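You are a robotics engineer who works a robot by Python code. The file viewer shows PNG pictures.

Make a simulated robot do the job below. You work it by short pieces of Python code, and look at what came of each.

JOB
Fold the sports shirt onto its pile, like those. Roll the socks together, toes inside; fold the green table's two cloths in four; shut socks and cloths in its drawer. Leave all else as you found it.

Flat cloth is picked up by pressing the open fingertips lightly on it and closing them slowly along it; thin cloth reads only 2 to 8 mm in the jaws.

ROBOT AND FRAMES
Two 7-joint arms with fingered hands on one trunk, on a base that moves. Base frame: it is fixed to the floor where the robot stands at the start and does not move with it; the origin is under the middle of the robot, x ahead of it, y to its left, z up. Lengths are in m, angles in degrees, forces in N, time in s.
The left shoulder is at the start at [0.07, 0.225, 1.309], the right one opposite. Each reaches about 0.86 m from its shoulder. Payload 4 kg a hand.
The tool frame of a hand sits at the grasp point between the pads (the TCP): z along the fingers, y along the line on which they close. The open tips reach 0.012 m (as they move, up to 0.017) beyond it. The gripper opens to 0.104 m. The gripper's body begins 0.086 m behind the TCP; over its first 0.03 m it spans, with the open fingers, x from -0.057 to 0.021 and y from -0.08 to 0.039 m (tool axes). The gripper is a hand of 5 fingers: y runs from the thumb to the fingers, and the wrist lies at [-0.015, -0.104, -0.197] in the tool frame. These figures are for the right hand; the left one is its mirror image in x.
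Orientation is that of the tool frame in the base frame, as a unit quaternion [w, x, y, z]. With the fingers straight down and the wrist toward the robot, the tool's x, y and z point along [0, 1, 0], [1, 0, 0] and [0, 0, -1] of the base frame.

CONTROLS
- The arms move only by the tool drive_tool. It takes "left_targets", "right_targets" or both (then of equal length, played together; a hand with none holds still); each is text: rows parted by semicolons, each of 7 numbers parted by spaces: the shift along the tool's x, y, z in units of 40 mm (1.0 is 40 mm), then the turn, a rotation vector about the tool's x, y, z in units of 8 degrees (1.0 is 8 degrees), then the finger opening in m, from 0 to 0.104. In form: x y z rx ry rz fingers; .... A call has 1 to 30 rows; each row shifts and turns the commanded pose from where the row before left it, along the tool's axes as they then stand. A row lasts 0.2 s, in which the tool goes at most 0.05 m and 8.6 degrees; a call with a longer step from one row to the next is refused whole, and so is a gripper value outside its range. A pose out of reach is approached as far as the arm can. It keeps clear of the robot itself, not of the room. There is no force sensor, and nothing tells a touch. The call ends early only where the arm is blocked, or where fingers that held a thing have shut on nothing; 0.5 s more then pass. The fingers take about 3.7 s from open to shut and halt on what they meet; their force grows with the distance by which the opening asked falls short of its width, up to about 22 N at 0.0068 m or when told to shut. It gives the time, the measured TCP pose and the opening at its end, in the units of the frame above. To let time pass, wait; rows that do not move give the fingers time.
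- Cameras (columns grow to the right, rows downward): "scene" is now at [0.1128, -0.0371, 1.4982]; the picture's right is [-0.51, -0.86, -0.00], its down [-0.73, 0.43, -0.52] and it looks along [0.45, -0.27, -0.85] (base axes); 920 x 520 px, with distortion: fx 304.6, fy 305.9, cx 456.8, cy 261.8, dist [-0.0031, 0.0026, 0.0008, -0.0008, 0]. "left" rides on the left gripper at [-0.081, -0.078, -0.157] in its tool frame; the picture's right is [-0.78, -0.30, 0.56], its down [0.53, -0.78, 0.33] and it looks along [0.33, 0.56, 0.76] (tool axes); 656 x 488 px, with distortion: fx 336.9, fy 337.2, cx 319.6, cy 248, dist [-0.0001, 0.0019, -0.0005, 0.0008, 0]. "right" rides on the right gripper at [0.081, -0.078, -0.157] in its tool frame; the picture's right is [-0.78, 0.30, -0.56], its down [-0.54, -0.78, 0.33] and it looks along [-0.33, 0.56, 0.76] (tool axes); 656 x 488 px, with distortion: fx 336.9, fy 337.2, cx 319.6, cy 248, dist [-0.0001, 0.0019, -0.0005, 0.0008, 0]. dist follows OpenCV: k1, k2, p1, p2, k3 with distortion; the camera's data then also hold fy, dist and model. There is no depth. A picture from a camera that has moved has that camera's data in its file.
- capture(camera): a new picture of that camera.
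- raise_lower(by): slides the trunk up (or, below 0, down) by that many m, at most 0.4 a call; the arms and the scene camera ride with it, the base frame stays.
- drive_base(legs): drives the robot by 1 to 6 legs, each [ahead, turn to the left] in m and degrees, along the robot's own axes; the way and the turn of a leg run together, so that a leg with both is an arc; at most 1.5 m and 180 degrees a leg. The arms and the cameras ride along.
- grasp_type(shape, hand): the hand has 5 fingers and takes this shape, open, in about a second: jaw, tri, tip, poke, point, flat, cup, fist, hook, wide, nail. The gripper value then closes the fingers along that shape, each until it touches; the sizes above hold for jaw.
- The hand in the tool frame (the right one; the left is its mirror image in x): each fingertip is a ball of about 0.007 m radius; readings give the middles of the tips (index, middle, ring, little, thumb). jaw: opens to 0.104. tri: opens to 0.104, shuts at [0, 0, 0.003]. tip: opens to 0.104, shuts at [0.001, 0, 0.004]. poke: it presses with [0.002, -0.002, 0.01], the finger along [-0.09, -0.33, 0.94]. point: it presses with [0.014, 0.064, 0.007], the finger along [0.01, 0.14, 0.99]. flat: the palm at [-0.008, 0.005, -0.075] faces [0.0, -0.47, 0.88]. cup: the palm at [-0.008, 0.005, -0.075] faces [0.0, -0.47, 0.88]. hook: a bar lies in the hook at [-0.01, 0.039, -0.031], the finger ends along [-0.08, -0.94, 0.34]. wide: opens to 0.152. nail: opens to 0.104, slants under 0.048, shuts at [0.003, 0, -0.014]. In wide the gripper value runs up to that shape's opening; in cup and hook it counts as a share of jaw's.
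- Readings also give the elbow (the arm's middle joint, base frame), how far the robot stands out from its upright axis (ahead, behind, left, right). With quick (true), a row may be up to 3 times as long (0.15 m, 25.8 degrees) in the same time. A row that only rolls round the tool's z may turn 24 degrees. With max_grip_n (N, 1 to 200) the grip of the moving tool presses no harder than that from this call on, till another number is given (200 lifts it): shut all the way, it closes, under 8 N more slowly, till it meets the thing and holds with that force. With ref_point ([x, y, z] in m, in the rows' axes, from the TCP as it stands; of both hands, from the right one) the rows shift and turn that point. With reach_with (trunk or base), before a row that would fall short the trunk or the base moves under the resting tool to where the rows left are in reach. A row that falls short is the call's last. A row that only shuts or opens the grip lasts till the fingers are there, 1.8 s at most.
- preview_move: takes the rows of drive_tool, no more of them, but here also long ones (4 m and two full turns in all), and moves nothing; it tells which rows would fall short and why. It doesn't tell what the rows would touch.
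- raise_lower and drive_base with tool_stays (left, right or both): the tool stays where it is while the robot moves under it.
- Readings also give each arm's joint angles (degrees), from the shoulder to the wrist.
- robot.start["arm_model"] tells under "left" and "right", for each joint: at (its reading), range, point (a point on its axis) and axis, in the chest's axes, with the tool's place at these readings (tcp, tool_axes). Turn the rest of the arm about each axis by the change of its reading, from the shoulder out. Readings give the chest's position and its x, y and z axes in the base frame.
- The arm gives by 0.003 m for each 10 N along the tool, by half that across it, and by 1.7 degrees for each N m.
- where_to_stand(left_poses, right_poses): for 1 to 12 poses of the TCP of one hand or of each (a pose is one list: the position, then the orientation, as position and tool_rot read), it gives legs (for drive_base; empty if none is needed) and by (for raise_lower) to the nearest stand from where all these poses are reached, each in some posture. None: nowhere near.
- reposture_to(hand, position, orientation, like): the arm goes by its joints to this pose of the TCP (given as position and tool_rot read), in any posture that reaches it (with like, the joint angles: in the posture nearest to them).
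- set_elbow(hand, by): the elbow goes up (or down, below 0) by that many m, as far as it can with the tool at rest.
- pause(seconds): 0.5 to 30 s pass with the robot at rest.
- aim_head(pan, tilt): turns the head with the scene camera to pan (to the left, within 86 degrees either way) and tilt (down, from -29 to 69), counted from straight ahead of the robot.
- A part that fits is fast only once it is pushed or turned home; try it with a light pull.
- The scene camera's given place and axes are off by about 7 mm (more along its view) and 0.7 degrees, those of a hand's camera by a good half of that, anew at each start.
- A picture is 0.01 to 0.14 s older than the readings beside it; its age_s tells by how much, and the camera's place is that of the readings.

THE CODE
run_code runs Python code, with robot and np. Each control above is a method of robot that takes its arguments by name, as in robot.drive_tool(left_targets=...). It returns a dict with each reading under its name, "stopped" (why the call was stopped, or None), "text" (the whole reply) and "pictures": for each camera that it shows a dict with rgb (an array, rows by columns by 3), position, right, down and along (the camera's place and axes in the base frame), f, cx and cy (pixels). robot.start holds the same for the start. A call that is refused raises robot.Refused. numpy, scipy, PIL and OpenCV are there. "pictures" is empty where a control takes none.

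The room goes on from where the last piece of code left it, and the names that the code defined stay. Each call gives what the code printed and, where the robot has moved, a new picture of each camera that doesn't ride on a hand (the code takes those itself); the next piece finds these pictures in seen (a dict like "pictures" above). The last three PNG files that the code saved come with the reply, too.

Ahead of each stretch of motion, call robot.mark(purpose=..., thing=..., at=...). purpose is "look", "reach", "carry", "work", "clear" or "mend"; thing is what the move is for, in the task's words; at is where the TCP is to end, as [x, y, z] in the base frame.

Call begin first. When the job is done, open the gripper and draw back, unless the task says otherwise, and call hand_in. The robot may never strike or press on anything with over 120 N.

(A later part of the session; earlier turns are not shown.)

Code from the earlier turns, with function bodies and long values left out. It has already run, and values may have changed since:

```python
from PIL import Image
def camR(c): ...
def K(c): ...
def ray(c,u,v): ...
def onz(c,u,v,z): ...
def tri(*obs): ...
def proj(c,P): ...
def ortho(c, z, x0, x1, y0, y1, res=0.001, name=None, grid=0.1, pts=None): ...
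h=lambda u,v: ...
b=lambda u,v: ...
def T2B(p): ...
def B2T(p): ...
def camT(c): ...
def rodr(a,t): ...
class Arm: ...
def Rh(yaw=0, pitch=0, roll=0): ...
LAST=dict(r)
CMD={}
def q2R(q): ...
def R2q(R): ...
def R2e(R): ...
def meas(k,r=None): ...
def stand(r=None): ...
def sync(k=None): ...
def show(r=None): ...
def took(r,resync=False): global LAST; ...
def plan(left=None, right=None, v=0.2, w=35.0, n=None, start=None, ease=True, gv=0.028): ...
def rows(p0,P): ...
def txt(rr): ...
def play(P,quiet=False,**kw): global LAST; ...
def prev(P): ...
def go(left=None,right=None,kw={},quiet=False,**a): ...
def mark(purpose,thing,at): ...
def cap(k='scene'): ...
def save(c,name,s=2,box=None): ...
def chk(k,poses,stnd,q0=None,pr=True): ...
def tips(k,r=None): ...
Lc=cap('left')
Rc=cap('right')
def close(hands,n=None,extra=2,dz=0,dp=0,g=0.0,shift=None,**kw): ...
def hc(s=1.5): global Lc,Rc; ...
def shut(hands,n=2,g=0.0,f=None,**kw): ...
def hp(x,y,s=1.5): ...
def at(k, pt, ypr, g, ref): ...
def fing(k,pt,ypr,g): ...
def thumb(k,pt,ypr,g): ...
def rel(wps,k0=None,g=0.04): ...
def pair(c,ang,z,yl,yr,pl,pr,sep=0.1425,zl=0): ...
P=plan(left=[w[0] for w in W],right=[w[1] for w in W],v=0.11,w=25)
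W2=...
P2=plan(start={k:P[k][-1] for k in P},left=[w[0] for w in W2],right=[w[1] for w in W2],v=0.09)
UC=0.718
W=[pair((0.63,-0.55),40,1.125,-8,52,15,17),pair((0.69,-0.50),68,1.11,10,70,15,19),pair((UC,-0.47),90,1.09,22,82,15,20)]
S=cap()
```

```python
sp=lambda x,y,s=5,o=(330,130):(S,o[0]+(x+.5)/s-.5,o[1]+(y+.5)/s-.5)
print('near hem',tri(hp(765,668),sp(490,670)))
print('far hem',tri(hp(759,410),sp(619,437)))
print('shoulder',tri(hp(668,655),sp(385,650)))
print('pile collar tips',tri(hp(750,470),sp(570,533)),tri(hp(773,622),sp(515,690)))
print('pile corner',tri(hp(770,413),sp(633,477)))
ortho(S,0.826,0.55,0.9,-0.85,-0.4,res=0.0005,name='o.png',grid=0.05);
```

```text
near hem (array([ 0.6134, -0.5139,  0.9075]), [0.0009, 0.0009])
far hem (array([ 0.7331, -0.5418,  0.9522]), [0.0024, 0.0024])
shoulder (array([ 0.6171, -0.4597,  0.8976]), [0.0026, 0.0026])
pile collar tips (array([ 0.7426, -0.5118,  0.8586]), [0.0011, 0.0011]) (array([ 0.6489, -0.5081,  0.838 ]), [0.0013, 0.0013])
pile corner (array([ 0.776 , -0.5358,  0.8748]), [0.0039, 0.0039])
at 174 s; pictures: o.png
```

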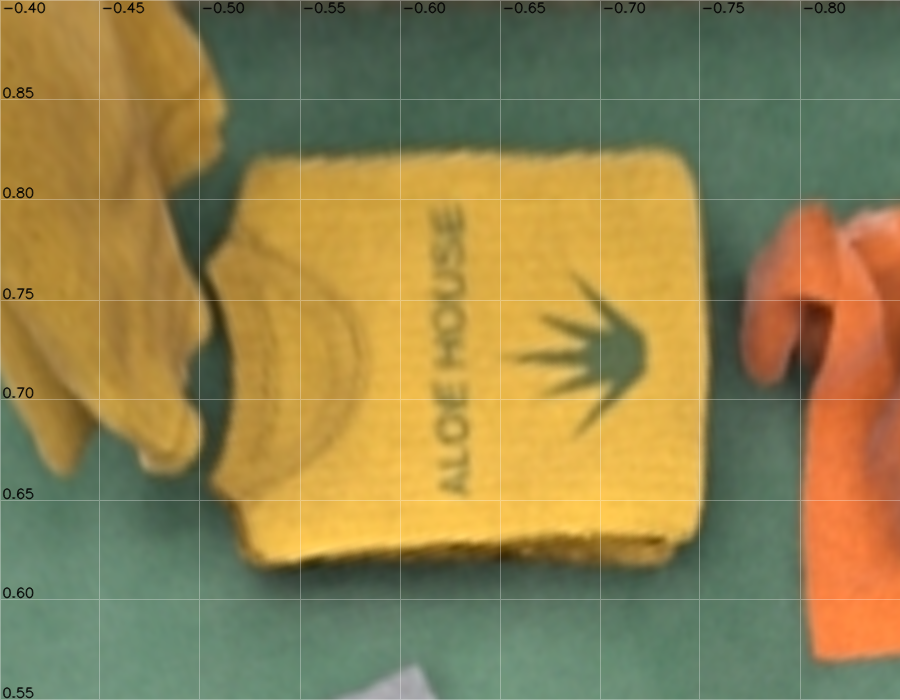

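```python
W2=[pair((UC,v),90,z,yl,84,pl,pr) for v,z,yl,pl,pr in [(-0.488,1.04,23,15,20),(-0.53,1.006,24,15,20),(-0.585,0.975,26,15,21),(-0.66,0.915,28,15,23)]]
P2=plan(left=[w[0] for w in W2],right=[w[1] for w in W2],v=0.08)
play(P2)
hc();S=cap();save(S,'s.png',5,(370,130,640,350))
```

```text
t 178.0 stopped None stand [ 0.1105 -0.7191  1.3103 14.8243] out [0.73, 0.27, 0.31, 0.38]
  left [ 0.6476 -0.659   0.9152 28.1914 15.088   0.0661  0.    ] err [0.0009 0.001  0.0002] q [37.4, -2.9, -70.5, 82.5, -17.5, -90.9, 80.7] elb [ 0.327 -0.465  1.053]
  right [ 0.7893 -0.6609  0.9143 83.7164 22.8173  0.227   0.    ] err [ 0.0001 -0.0009 -0.0007] q [47.5, 15.7, -28.3, 41.8, 90.3, -63.7, -81.4] elb [ 0.495 -0.933  1.107]
at 178 s; pictures: scene, h.png, s.png
```

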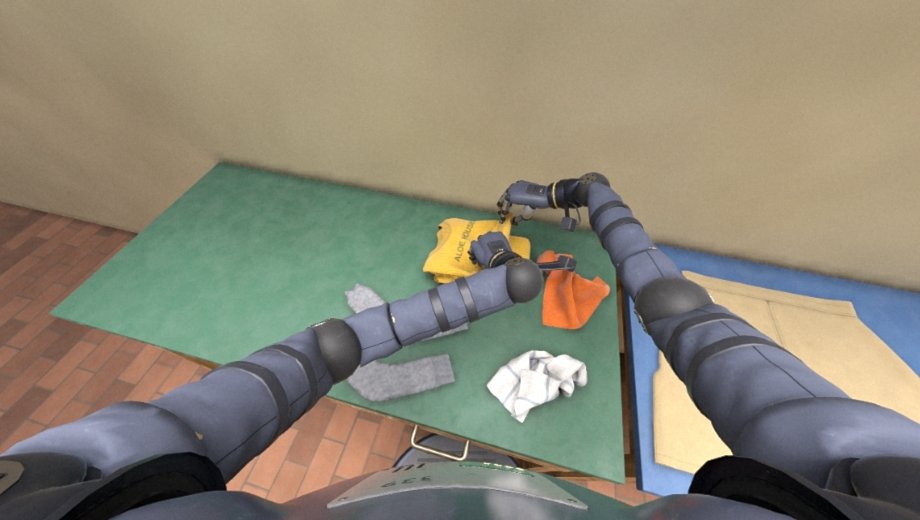

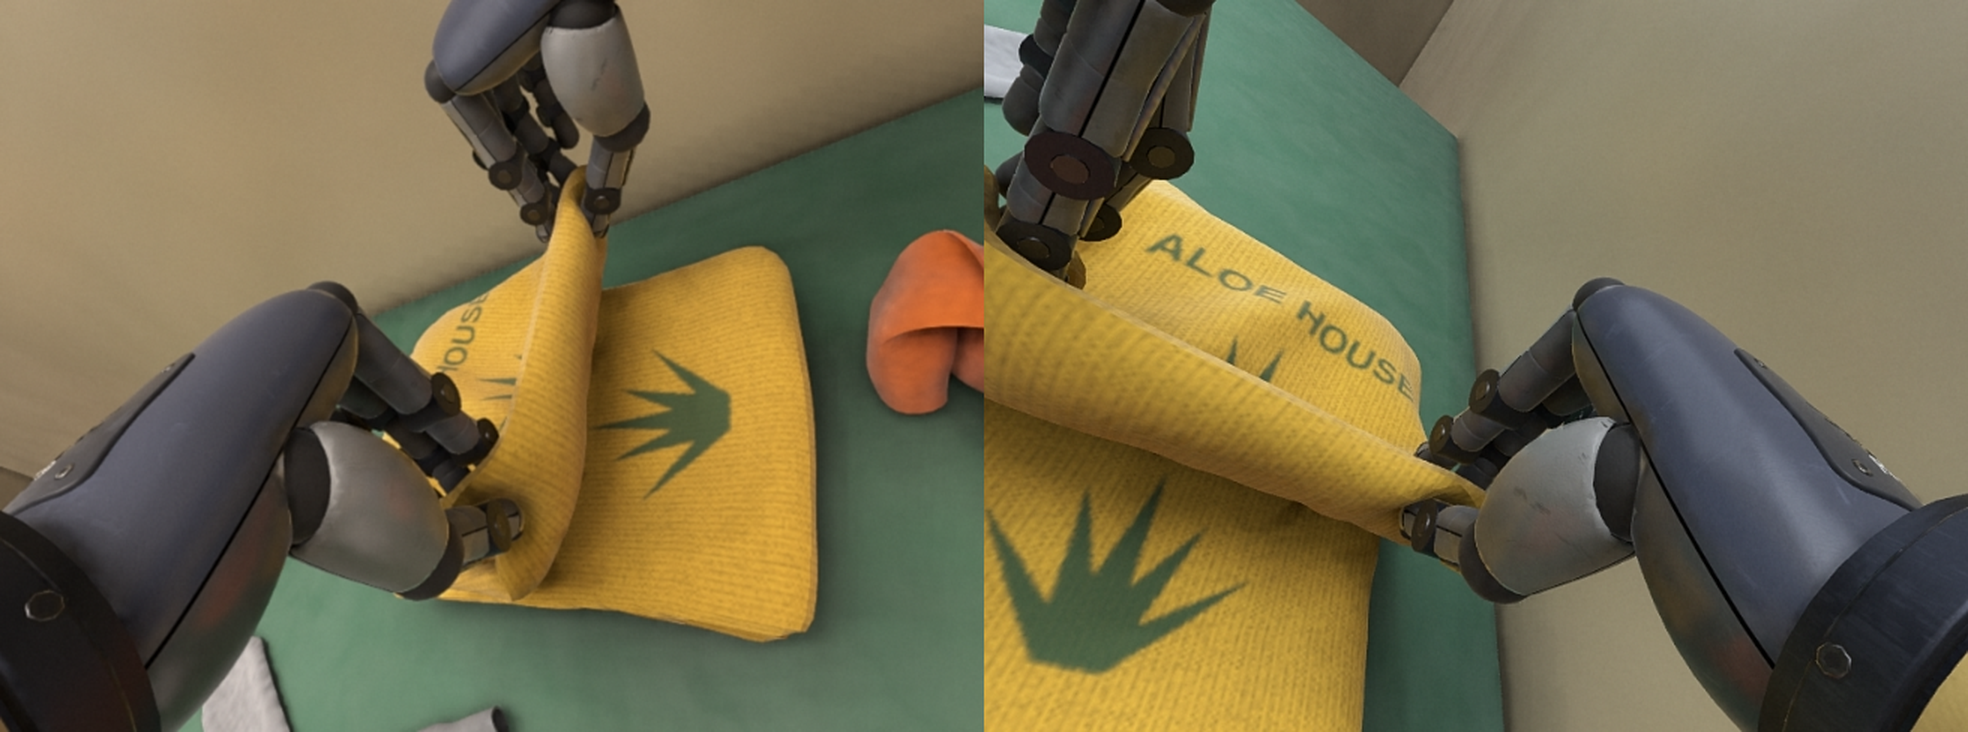

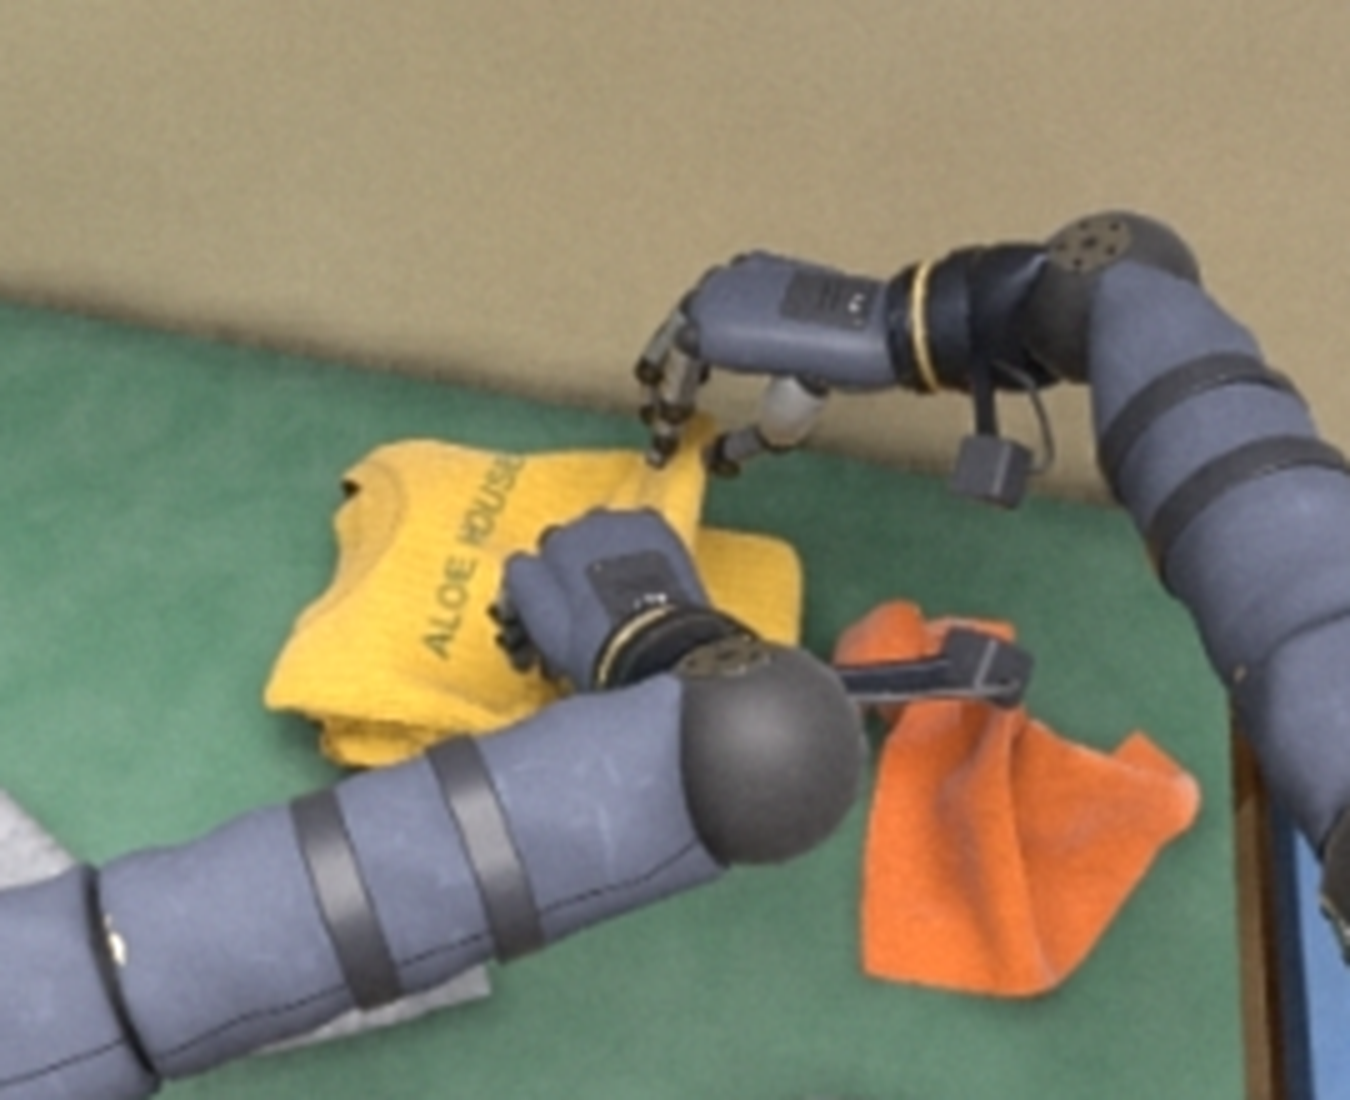

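```python
a=ortho(Lc,0.826,0.55,0.9,-0.85,-0.4,res=0.0005,grid=0.05);b_=ortho(S,0.84,0.55,0.9,-0.85,-0.4,res=0.0005,grid=0.05)
Image.fromarray(np.hstack([a,b_])).save('o.png')
```

```text
at 178 s; pictures: o.png
```

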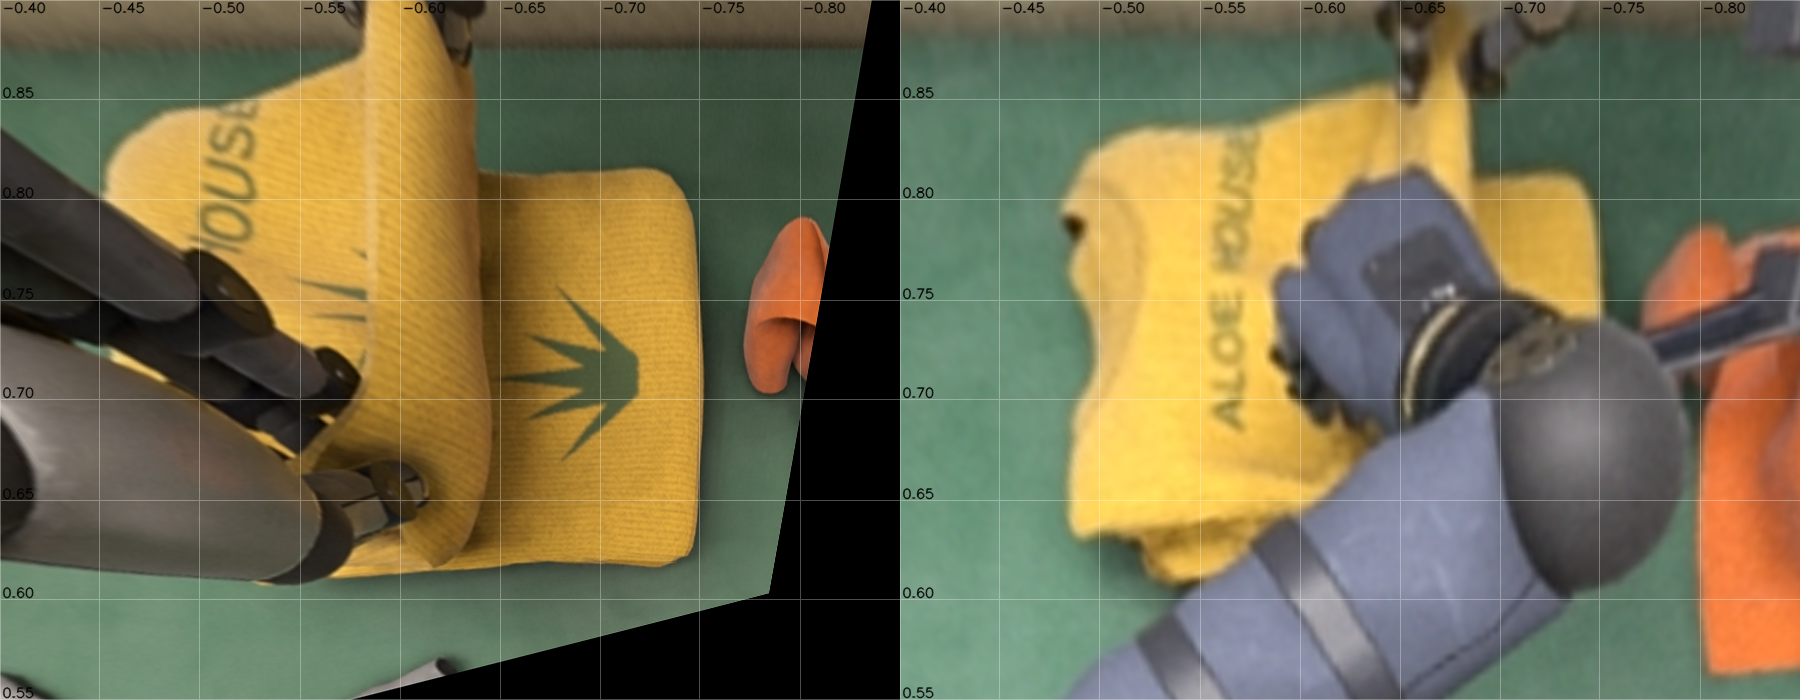

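```python
W2=[pair((uc,v),90,z,yl,84,pl,pr) for uc,v,z,yl,pl,pr in [(0.714,-0.71,0.882,29,15,25),(0.711,-0.742,0.858,30,15,27)]]
P2=plan(left=[w[0] for w in W2],right=[w[1] for w in W2],v=0.06)
play(P2)
hc();S=cap();save(S,'s.png',5,(370,130,640,350));ortho(S,0.845,0.55,0.9,-0.85,-0.4,res=0.0005,grid=0.05,name='o.png');
```

```text
t 181.8 stopped None stand [ 0.1091 -0.7183  1.31   14.8449] out [0.7, 0.27, 0.31, 0.43]
  left [ 0.6404 -0.7363  0.8627 30.1688 15.3691  0.0418  0.    ] err [0.0006 0.0057 0.0047] q [52.2, -16.1, -100.0, 60.9, 5.5, -88.7, 107.9] elb [ 0.384 -0.528  1.116]
  right [ 0.7823 -0.7414  0.8608 84.0036 27.1379 -0.1946  0.    ] err [0.0001 0.0006 0.0028] q [45.6, 18.5, -20.9, 27.4, 97.7, -70.4, -101.8] elb [ 0.491 -0.952  1.103]
at 183 s; pictures: scene, h.png, s.png, o.png
```

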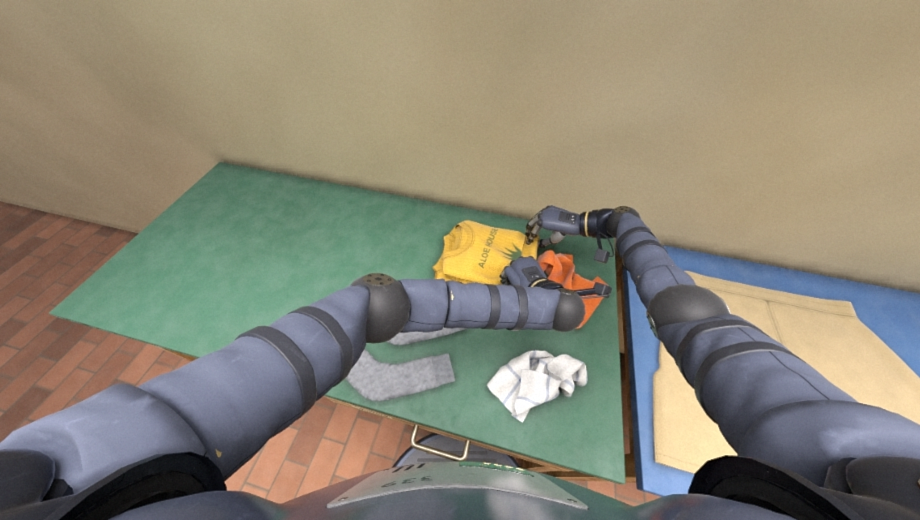

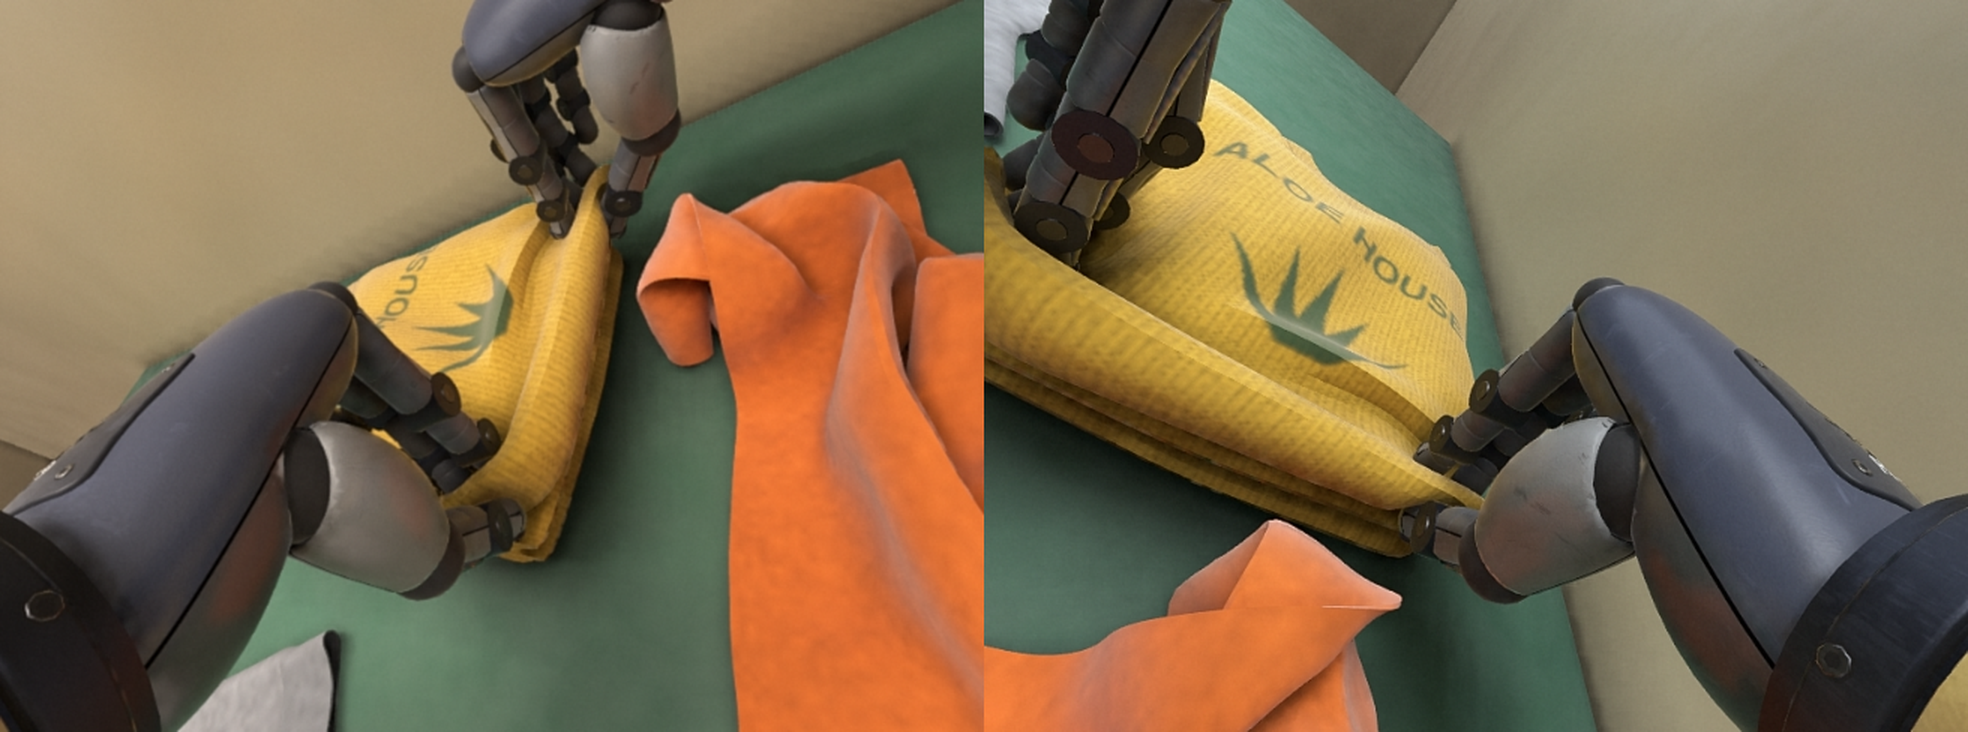

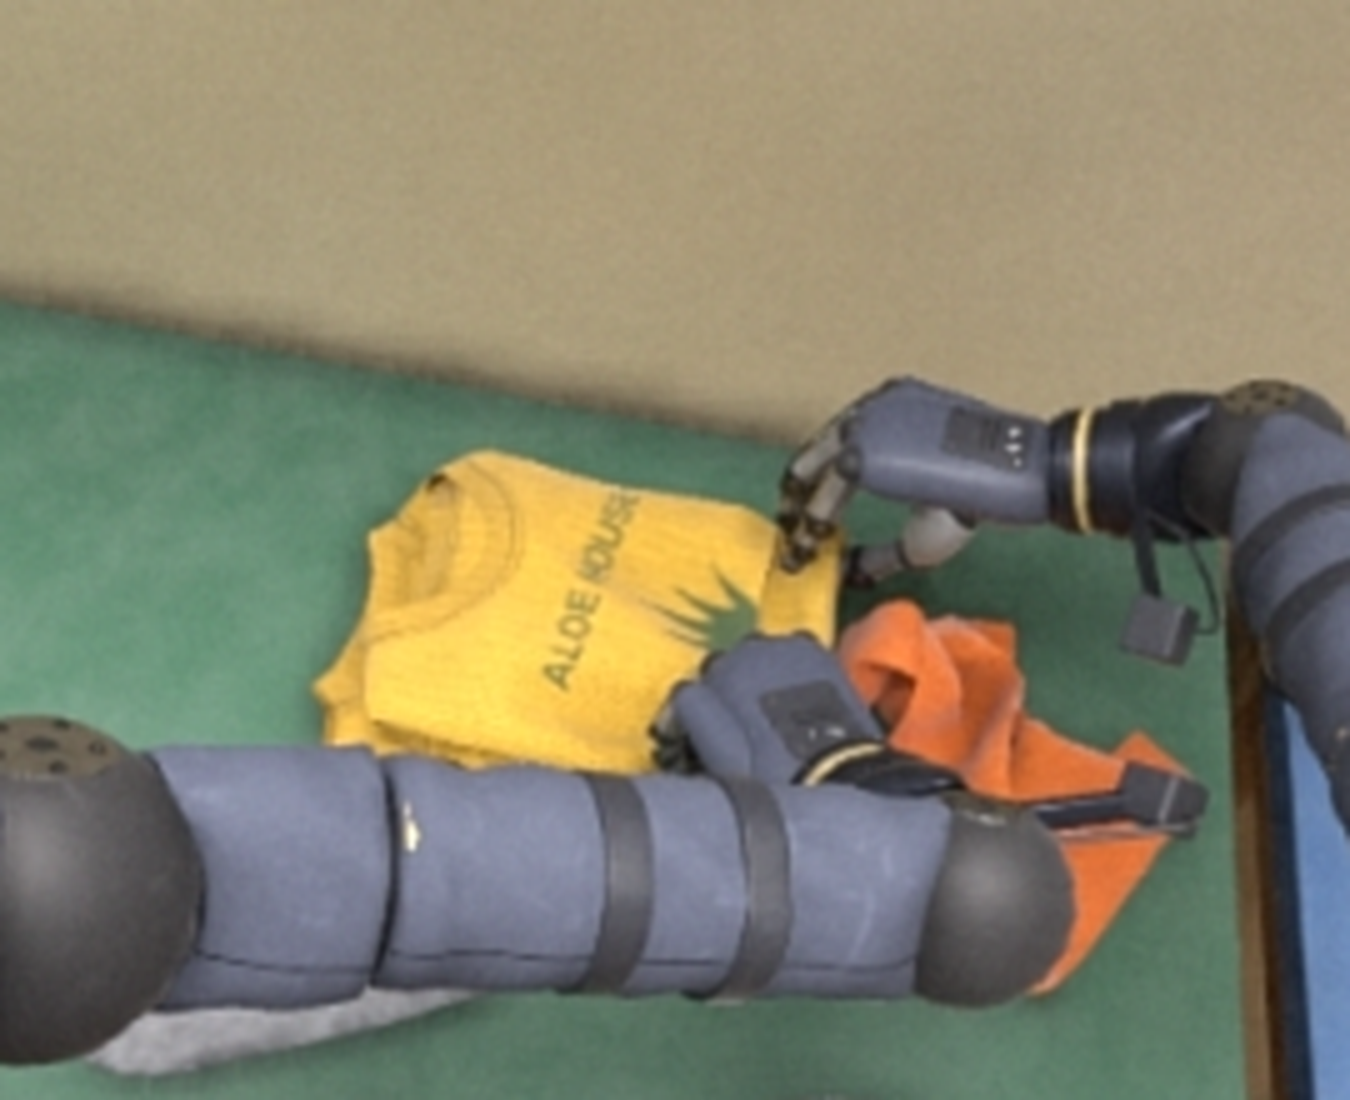

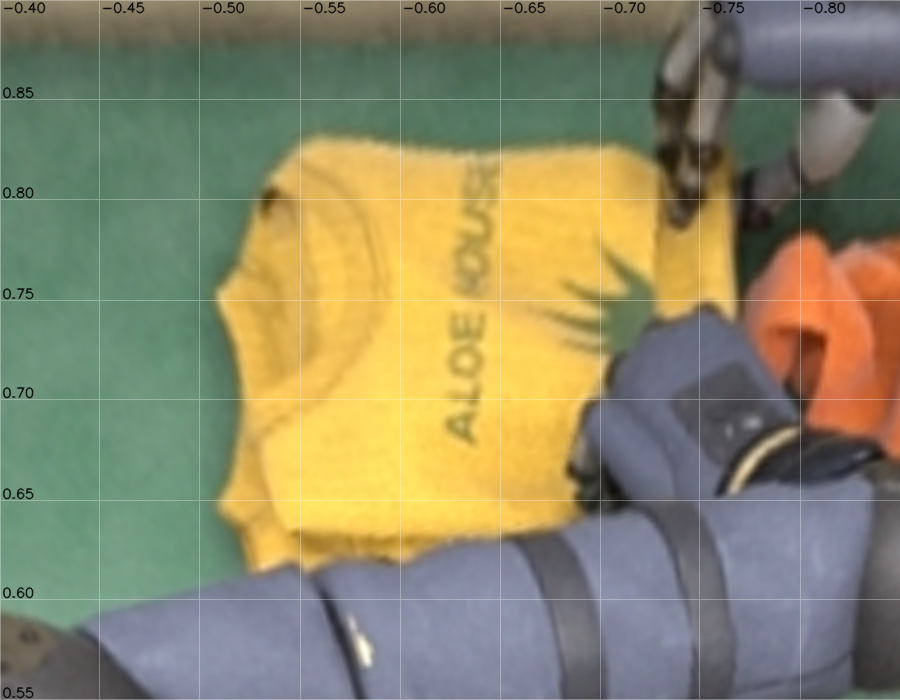

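```python
sync();CMD['left'][6]=0;CMD['right'][6]=0
mark('clear','sports shirt',[0.70,-0.85,0.98])
def off(k,d,g,dypr=(0,0,0),base=None):
    b=(CMD[k] if base is None else base).copy();b[:3]+=d;b[3:6]+=dypr;b[6]=g;return b
P={}
for k in ('left','right'):
    y=Rh(*CMD[k][3:6])[:,1].copy();y[2]=0;y/=np.linalg.norm(y)
    P[k]=np.array([off(k,-y*0.018*f+[0,0,0.008*f],0.042) for f in np.linspace(0,1,8)[1:]])
P2=plan(start={k:P[k][-1] for k in P},left=[off('left',[-0.004,-0.004,0.045],0.042,base=P['left'][-1]),[0.58,-0.68,0.96,5,8,0,0.045],[0.50,-0.45,0.95,-30,0,0,0.05]],right=[off('right',[0,-0.012,0.045],0.042,base=P['right'][-1]),[0.74,-0.80,0.97,72,18,0,0.045],[0.62,-0.80,0.97,50,5,0,0.05]],v=0.15)
PP={k:np.vstack([P[k],P2[k]]) for k in P}
r=prev(PP)
if 'every row' in r['text']:
    play(PP)
    hc();S=cap();save(S,'s.png',7,(400,190,580,330));ortho(S,0.85,0.55,0.9,-0.85,-0.4,res=0.0005,grid=0.05,name='o.png');
```

```text
every row is in reach
left fingertips at the last pose, as now bent (base frame): [[0.603, -0.307, 0.944], [0.606, -0.288, 0.944], [0.611, -0.273, 0.948], [0.617, -0.259, 0.96], [0.585, -0.296, 0.945]]
right fingertips at the last pose, as now bent (base frame): [[0.806, -0.602, 0.965], [0.823, -0.609, 0.964], [0.838, -0.617, 0.968], [0.852, -0.622, 0.98], [0.802, -0.623, 0.963]]
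t 187.5 stopped None stand [ 0.1101 -0.7189  1.3105 14.8243] out [0.54, 0.27, 0.57, 0.55]
  left [  0.5011  -0.4522   0.9479 -29.9807  -0.0094  -0.5729   0.0493] err [ 0.0011 -0.0022 -0.0021] q [67.7, 60.0, -96.5, 119.9, 49.4, -39.5, 29.2] elb [ 0.212 -0.174  1.239]
  right [ 0.6199 -0.8015  0.9681 50.1488  4.8586 -0.2457  0.0491] err [-0.0001 -0.0015 -0.0019] q [11.2, 48.2, -22.4, 120.2, 48.6, -62.3, 2.8] elb [ 0.357 -1.136  1.093]
at 188 s; pictures: scene, h.png, s.png, o.png
```

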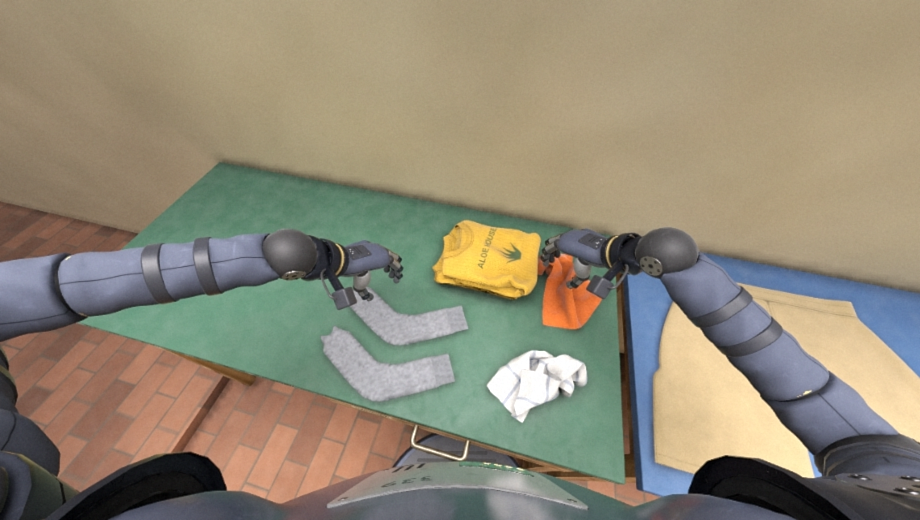

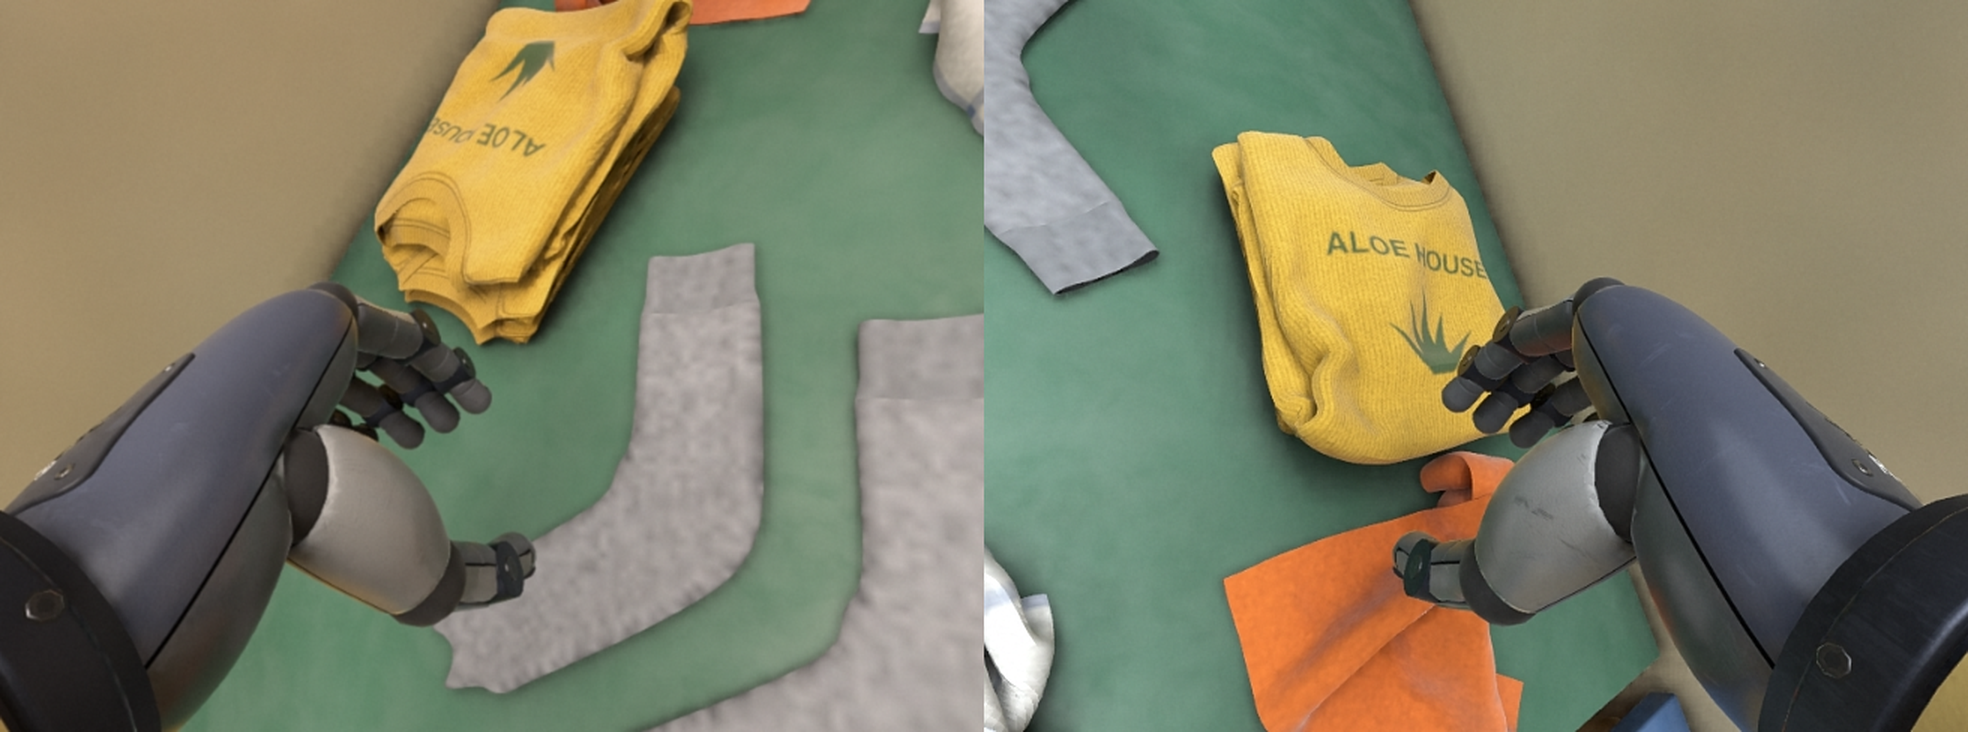

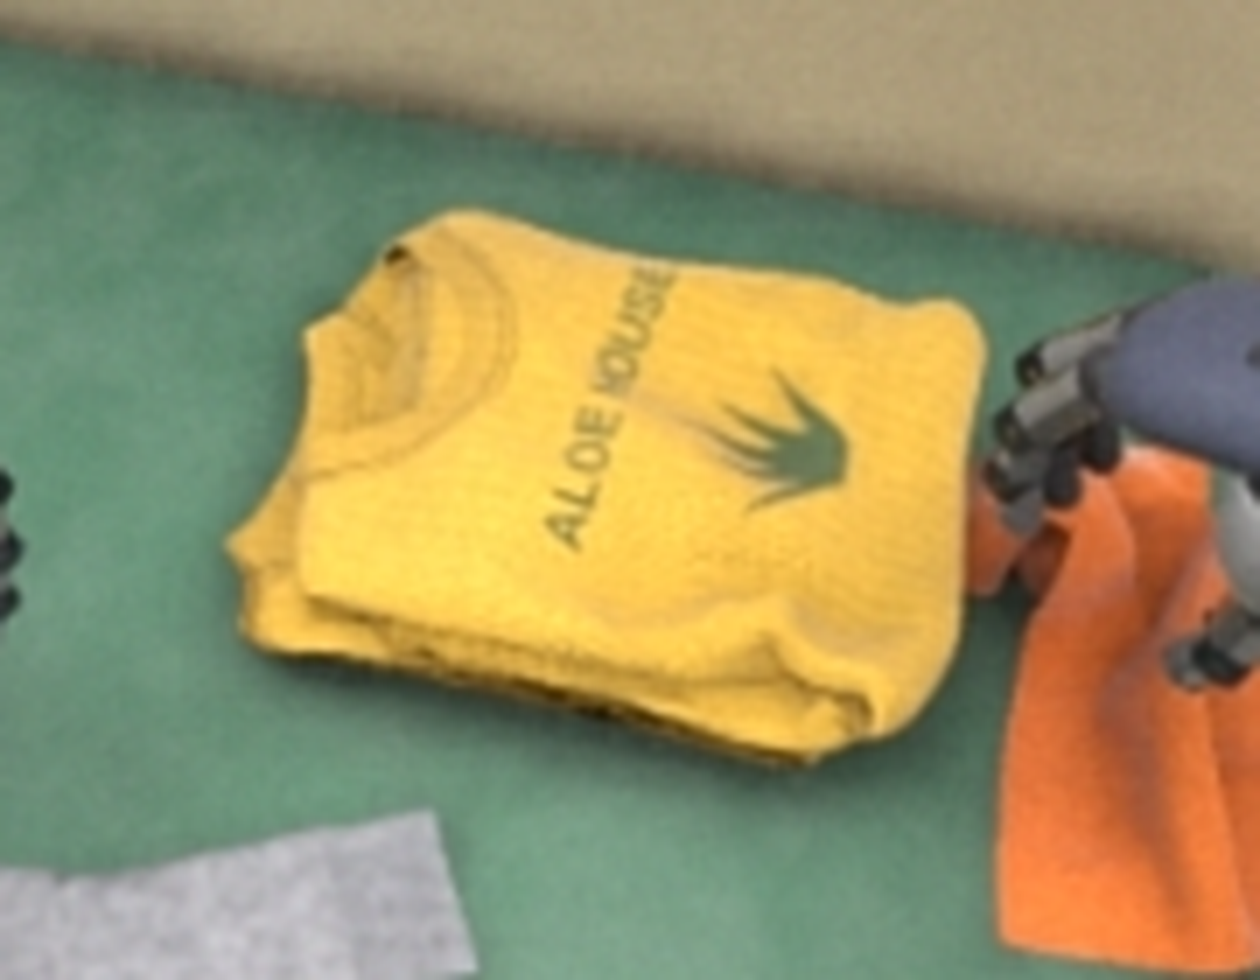

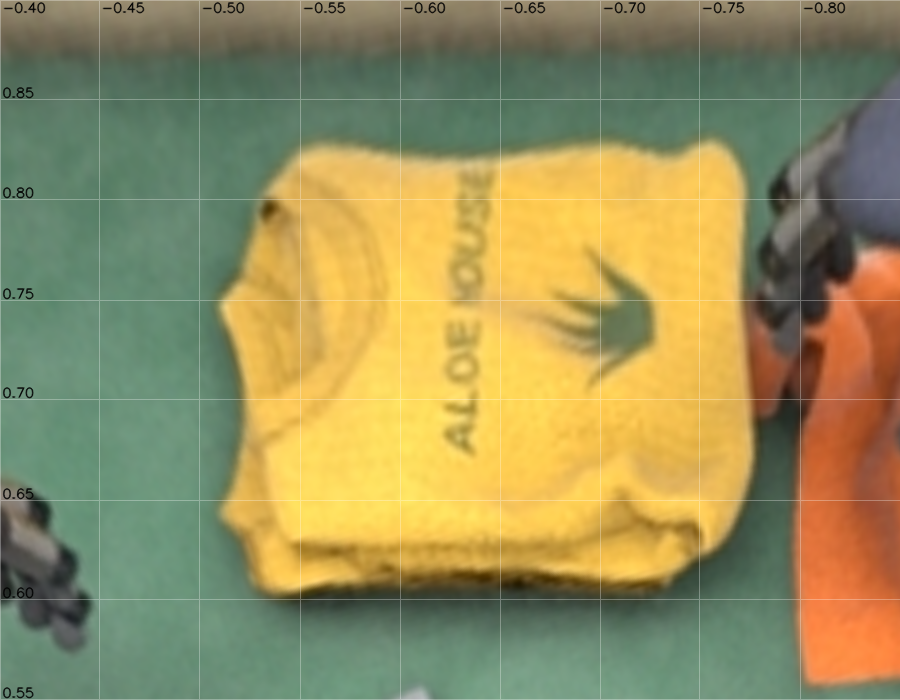

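```python
save(Lc,'l.png',5,(230,0,480,240));save(Rc,'r.png',5,(130,70,380,320))
print('A',tri(hp(541,148),hp(1333,245)))
print('emblem base',tri(hp(541,44),hp(1446,373)))
print('shoulder near',tri(hp(523,281),hp(1241,133)))
print('neck',tri(hp(438,175),hp(1405,208)))
```

```text
A (array([ 0.6541, -0.6341,  0.8681]), [0.0003, 0.0003])
emblem base (array([ 0.7215, -0.7247,  0.861 ]), [0.0022, 0.0022])
shoulder near (array([ 0.6146, -0.5463,  0.8576]), [0.0017, 0.0017])
neck (array([ 0.7251, -0.5936,  0.8731]), [0.0042, 0.0042])
at 188 s; pictures: l.png, r.png
```

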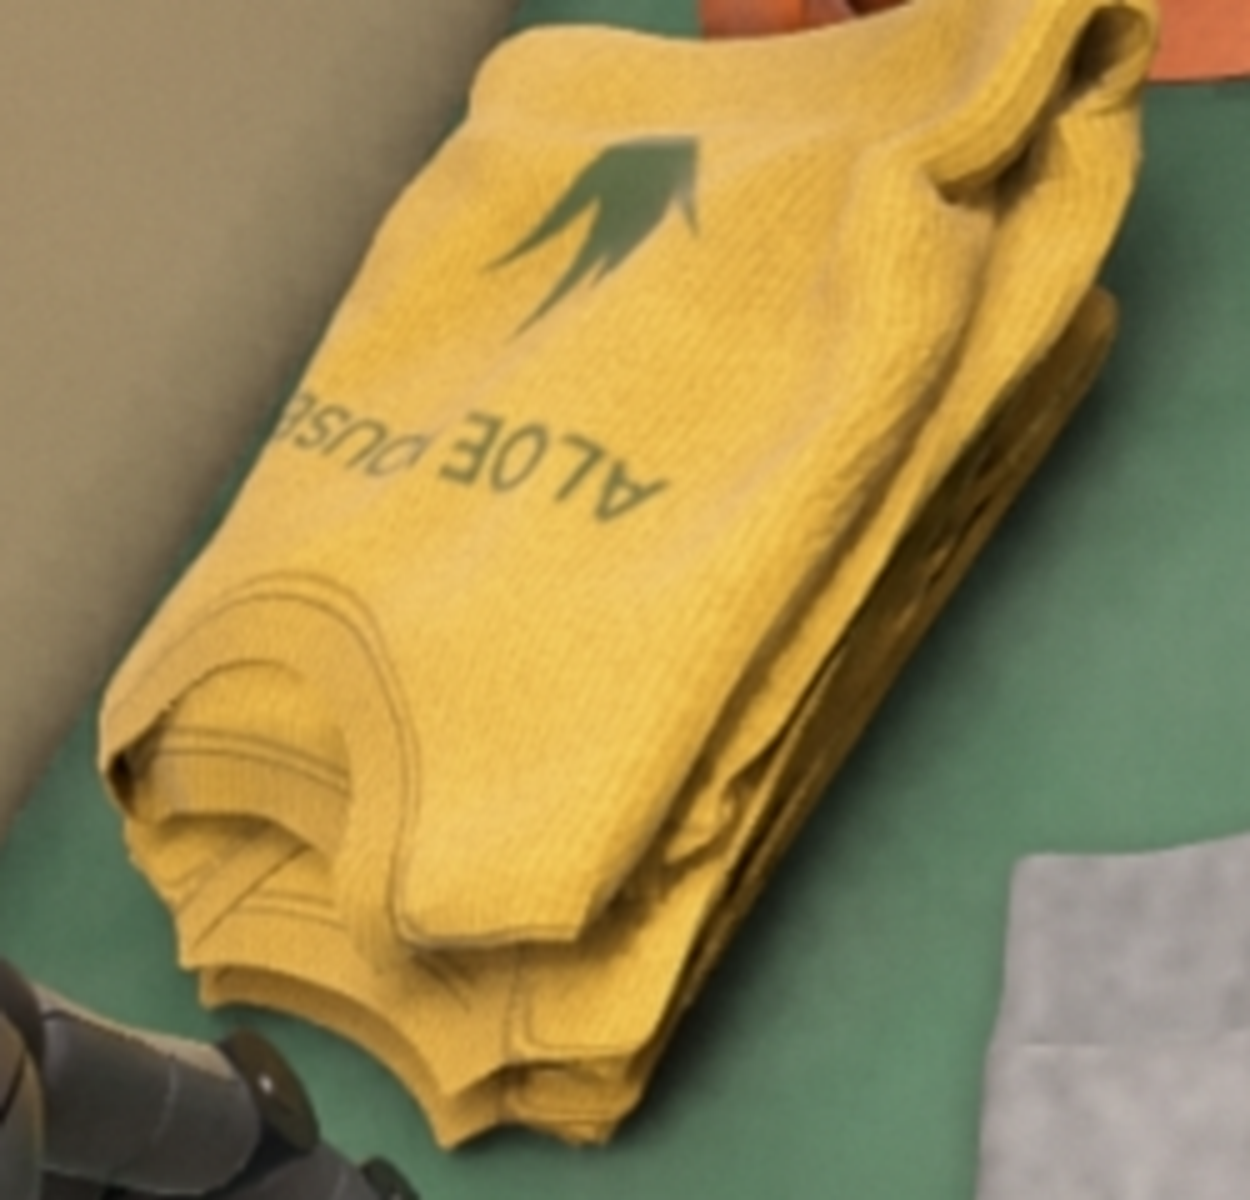

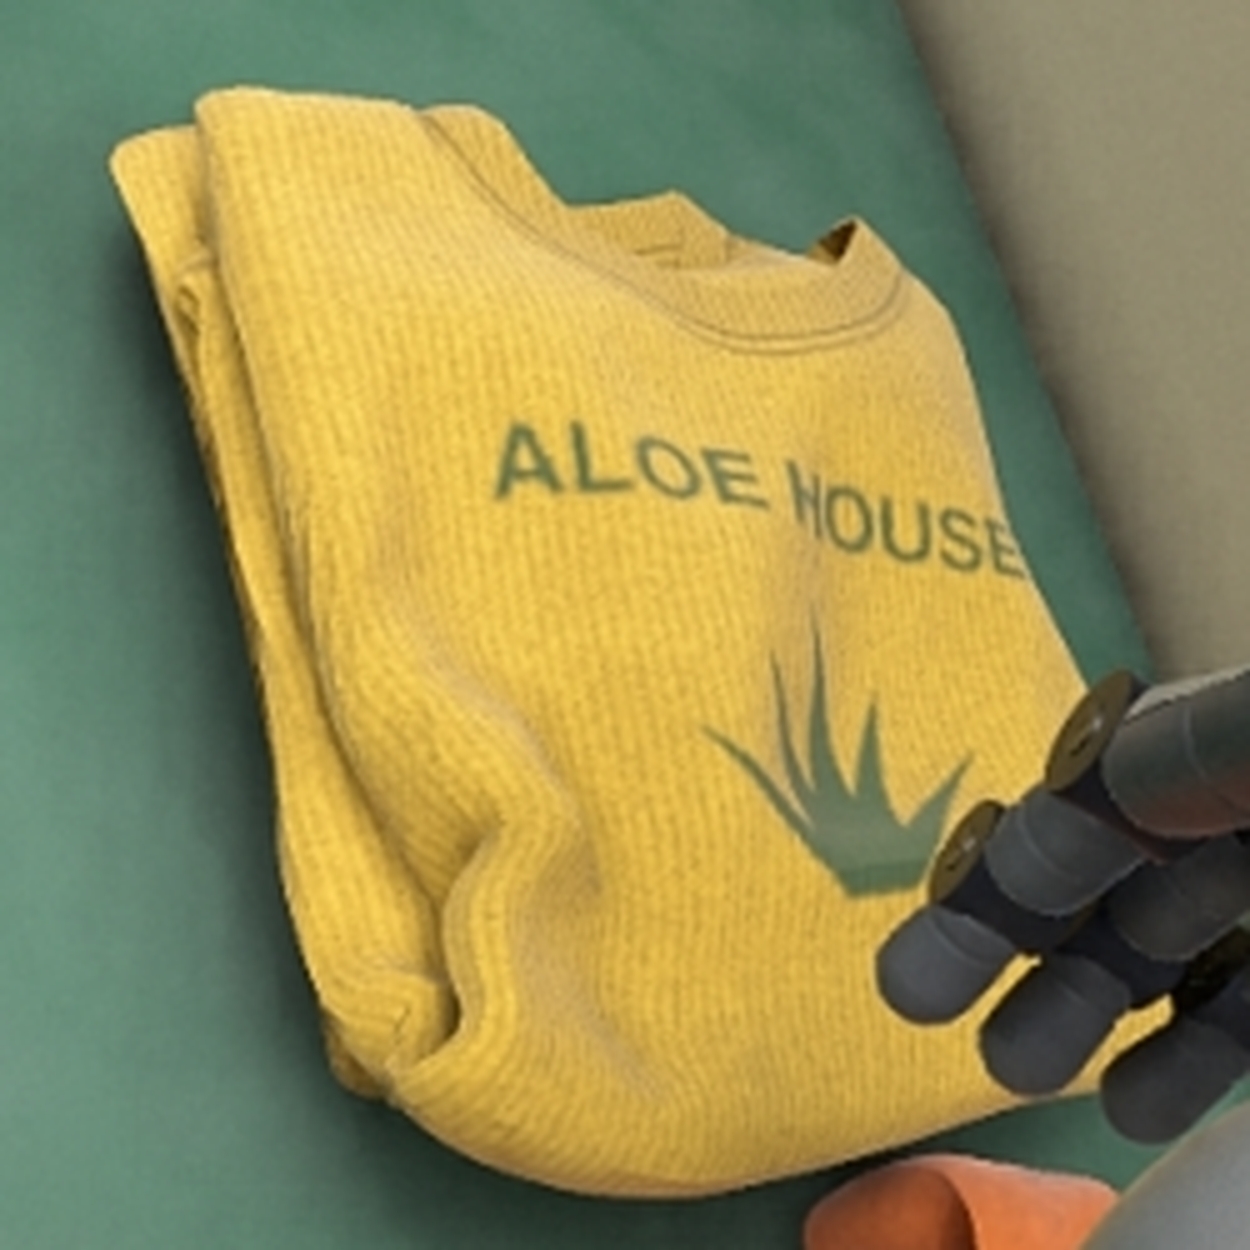

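```python
mark('work','sports shirt',[0.70,-0.63,0.79])
took(robot.grasp_type(shape='flat',hand='right'))
print(LAST['right_fingertips'],LAST['right_gripper_width'])
sync('right');CMD['right'][6]=0.104
pal=[-0.008,0.005,-0.075]
w=[at('right',p,[52,28,0],0.104,pal) for p in ([0.675,-0.68,0.96],[0.685,-0.655,0.90])]
w2=at('right',[0.685,-0.655,0.853],[52,28,0],0.104,pal)
print(w2[:3]+np.array(LAST['right_fingertips'])@Rh(*w2[3:6]).T, w2[:3]+Rh(*w2[3:6])@[0.081,-0.078,-0.157])
P=plan(right=w,v=0.13);P2=plan(start={'right':P['right'][-1]},right=[w2],v=0.05)
r=prev({k:np.vstack([P[k],P2[k]]) for k in P})
```

```text
t 188.4 stopped None stand [ 0.1103 -0.719   1.3105 14.8243] out [0.58, 0.27, 0.57, 0.55]
  left [  0.5015  -0.4523   0.948  -29.9804   0.0609  -0.4824   0.0493] err [ 0.0015 -0.0023 -0.002 ] q [67.7, 59.9, -96.5, 119.9, 49.3, -39.6, 29.4] elb [ 0.212 -0.174  1.239]
  right [ 0.62   -0.8016  0.9679 50.2526  4.6996 -0.0498  0.096 ] err [-0.     -0.0016 -0.0021] q [11.3, 48.2, -22.5, 120.1, 48.7, -62.4, 2.7] elb [ 0.357 -1.136  1.093]
[[0.0113, 0.0943, -0.0216], [-0.0106, 0.1034, -0.0164], [-0.0328, 0.0936, -0.0214], [-0.0527, 0.0699, -0.0314], [0.0446, 0.0537, -0.0454]] 0.096
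[[ 0.7338 -0.5612  0.8478]
 [ 0.7575 -0.5665  0.8475]
 [ 0.7682 -0.5888  0.8473]
 [ 0.7681 -0.6212  0.845 ]
 [ 0.6786 -0.5778  0.8497]] [ 0.546  -0.6883  0.8864]
every row is in reach
right fingertips at the last pose, as now bent (base frame): [[0.858, -0.343, 0.848], [0.882, -0.342, 0.848], [0.898, -0.359, 0.847], [0.908, -0.391, 0.845], [0.81, -0.374, 0.851]]
at 188 s; pictures: scene
```

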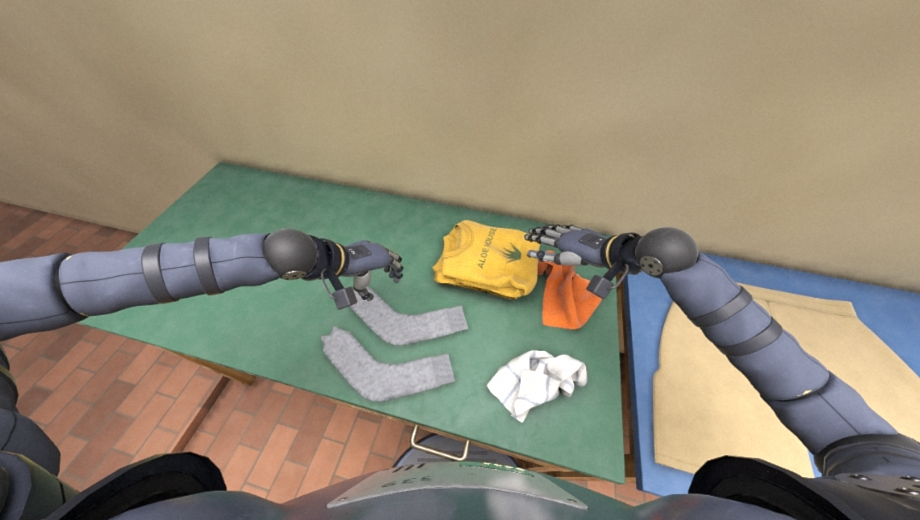

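```python
w2=at('right',[0.688,-0.658,0.857],[52,28,0],0.104,pal)
w=[at('right',p,[52,28,0],0.104,pal) for p in ([0.68,-0.68,0.955],[0.688,-0.658,0.90])]
P=plan(right=w,v=0.13);P2=plan(start={'right':P['right'][-1]},right=[w2],v=0.05)
play({'right':np.vstack([P['right'],P2['right']])})
print(LAST['right_fingertips'])
Lp=cap('left');save(Lp,'l.png',4,(200,0,500,260))
mark('clear','sports shirt',[0.6,-0.66,0.92])
go(right=[at('right',p,o,0.104,pal) for p,o in (([0.688,-0.658,0.90],[52,28,0]),([0.66,-0.68,0.95],[52,24,0]),([0.57,-0.72,0.99],[50,8,0]))],v=0.12)
hc();S=cap();ortho(S,0.855,0.55,0.9,-0.85,-0.4,res=0.0005,grid=0.05,name='o.png');
```

```text
t 192.7 stopped None stand [ 0.1092 -0.7188  1.3106 14.8292] out [0.68, 0.27, 0.57, 0.42]
  left [  0.5007  -0.4522   0.9481 -30.5534   0.0633  -0.4821   0.0493] err [ 0.0007 -0.0022 -0.0019] q [67.9, 59.9, -96.6, 119.7, 49.9, -39.3, 28.5] elb [ 0.212 -0.174  1.24 ]
  right [ 0.7018 -0.6286  0.7916 51.8482 28.1324 -0.1793  0.096 ] err [0.0012 0.0002 0.0032] q [25.6, 23.2, -53.4, 67.8, 58.5, -5.5, -23.1] elb [ 0.404 -0.993  1.036]
[[0.0112, 0.0957, -0.0236], [-0.0112, 0.1059, -0.0204], [-0.032, 0.0981, -0.025], [-0.0551, 0.0761, -0.0364], [0.0407, 0.0561, -0.0472]]
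t 195.5 stopped None stand [ 0.1102 -0.7189  1.31   14.8243] out [0.55, 0.27, 0.57, 0.45]
  left [  0.5015  -0.4524   0.9479 -30.5534   0.0633  -0.4821   0.0493] err [ 0.0015 -0.0024 -0.0021] q [67.9, 59.9, -96.6, 119.8, 50.0, -39.4, 28.5] elb [ 0.212 -0.174  1.239]
  right [ 0.5674 -0.7109  0.9148 49.8638  8.2076  0.0249  0.096 ] err [ 0.     -0.0002 -0.0002] q [3.2, 29.1, -27.4, 121.1, 25.7, -62.4, 3.9] elb [ 0.307 -1.057  1.019]
at 196 s; pictures: scene, l.png, h.png, o.png
```

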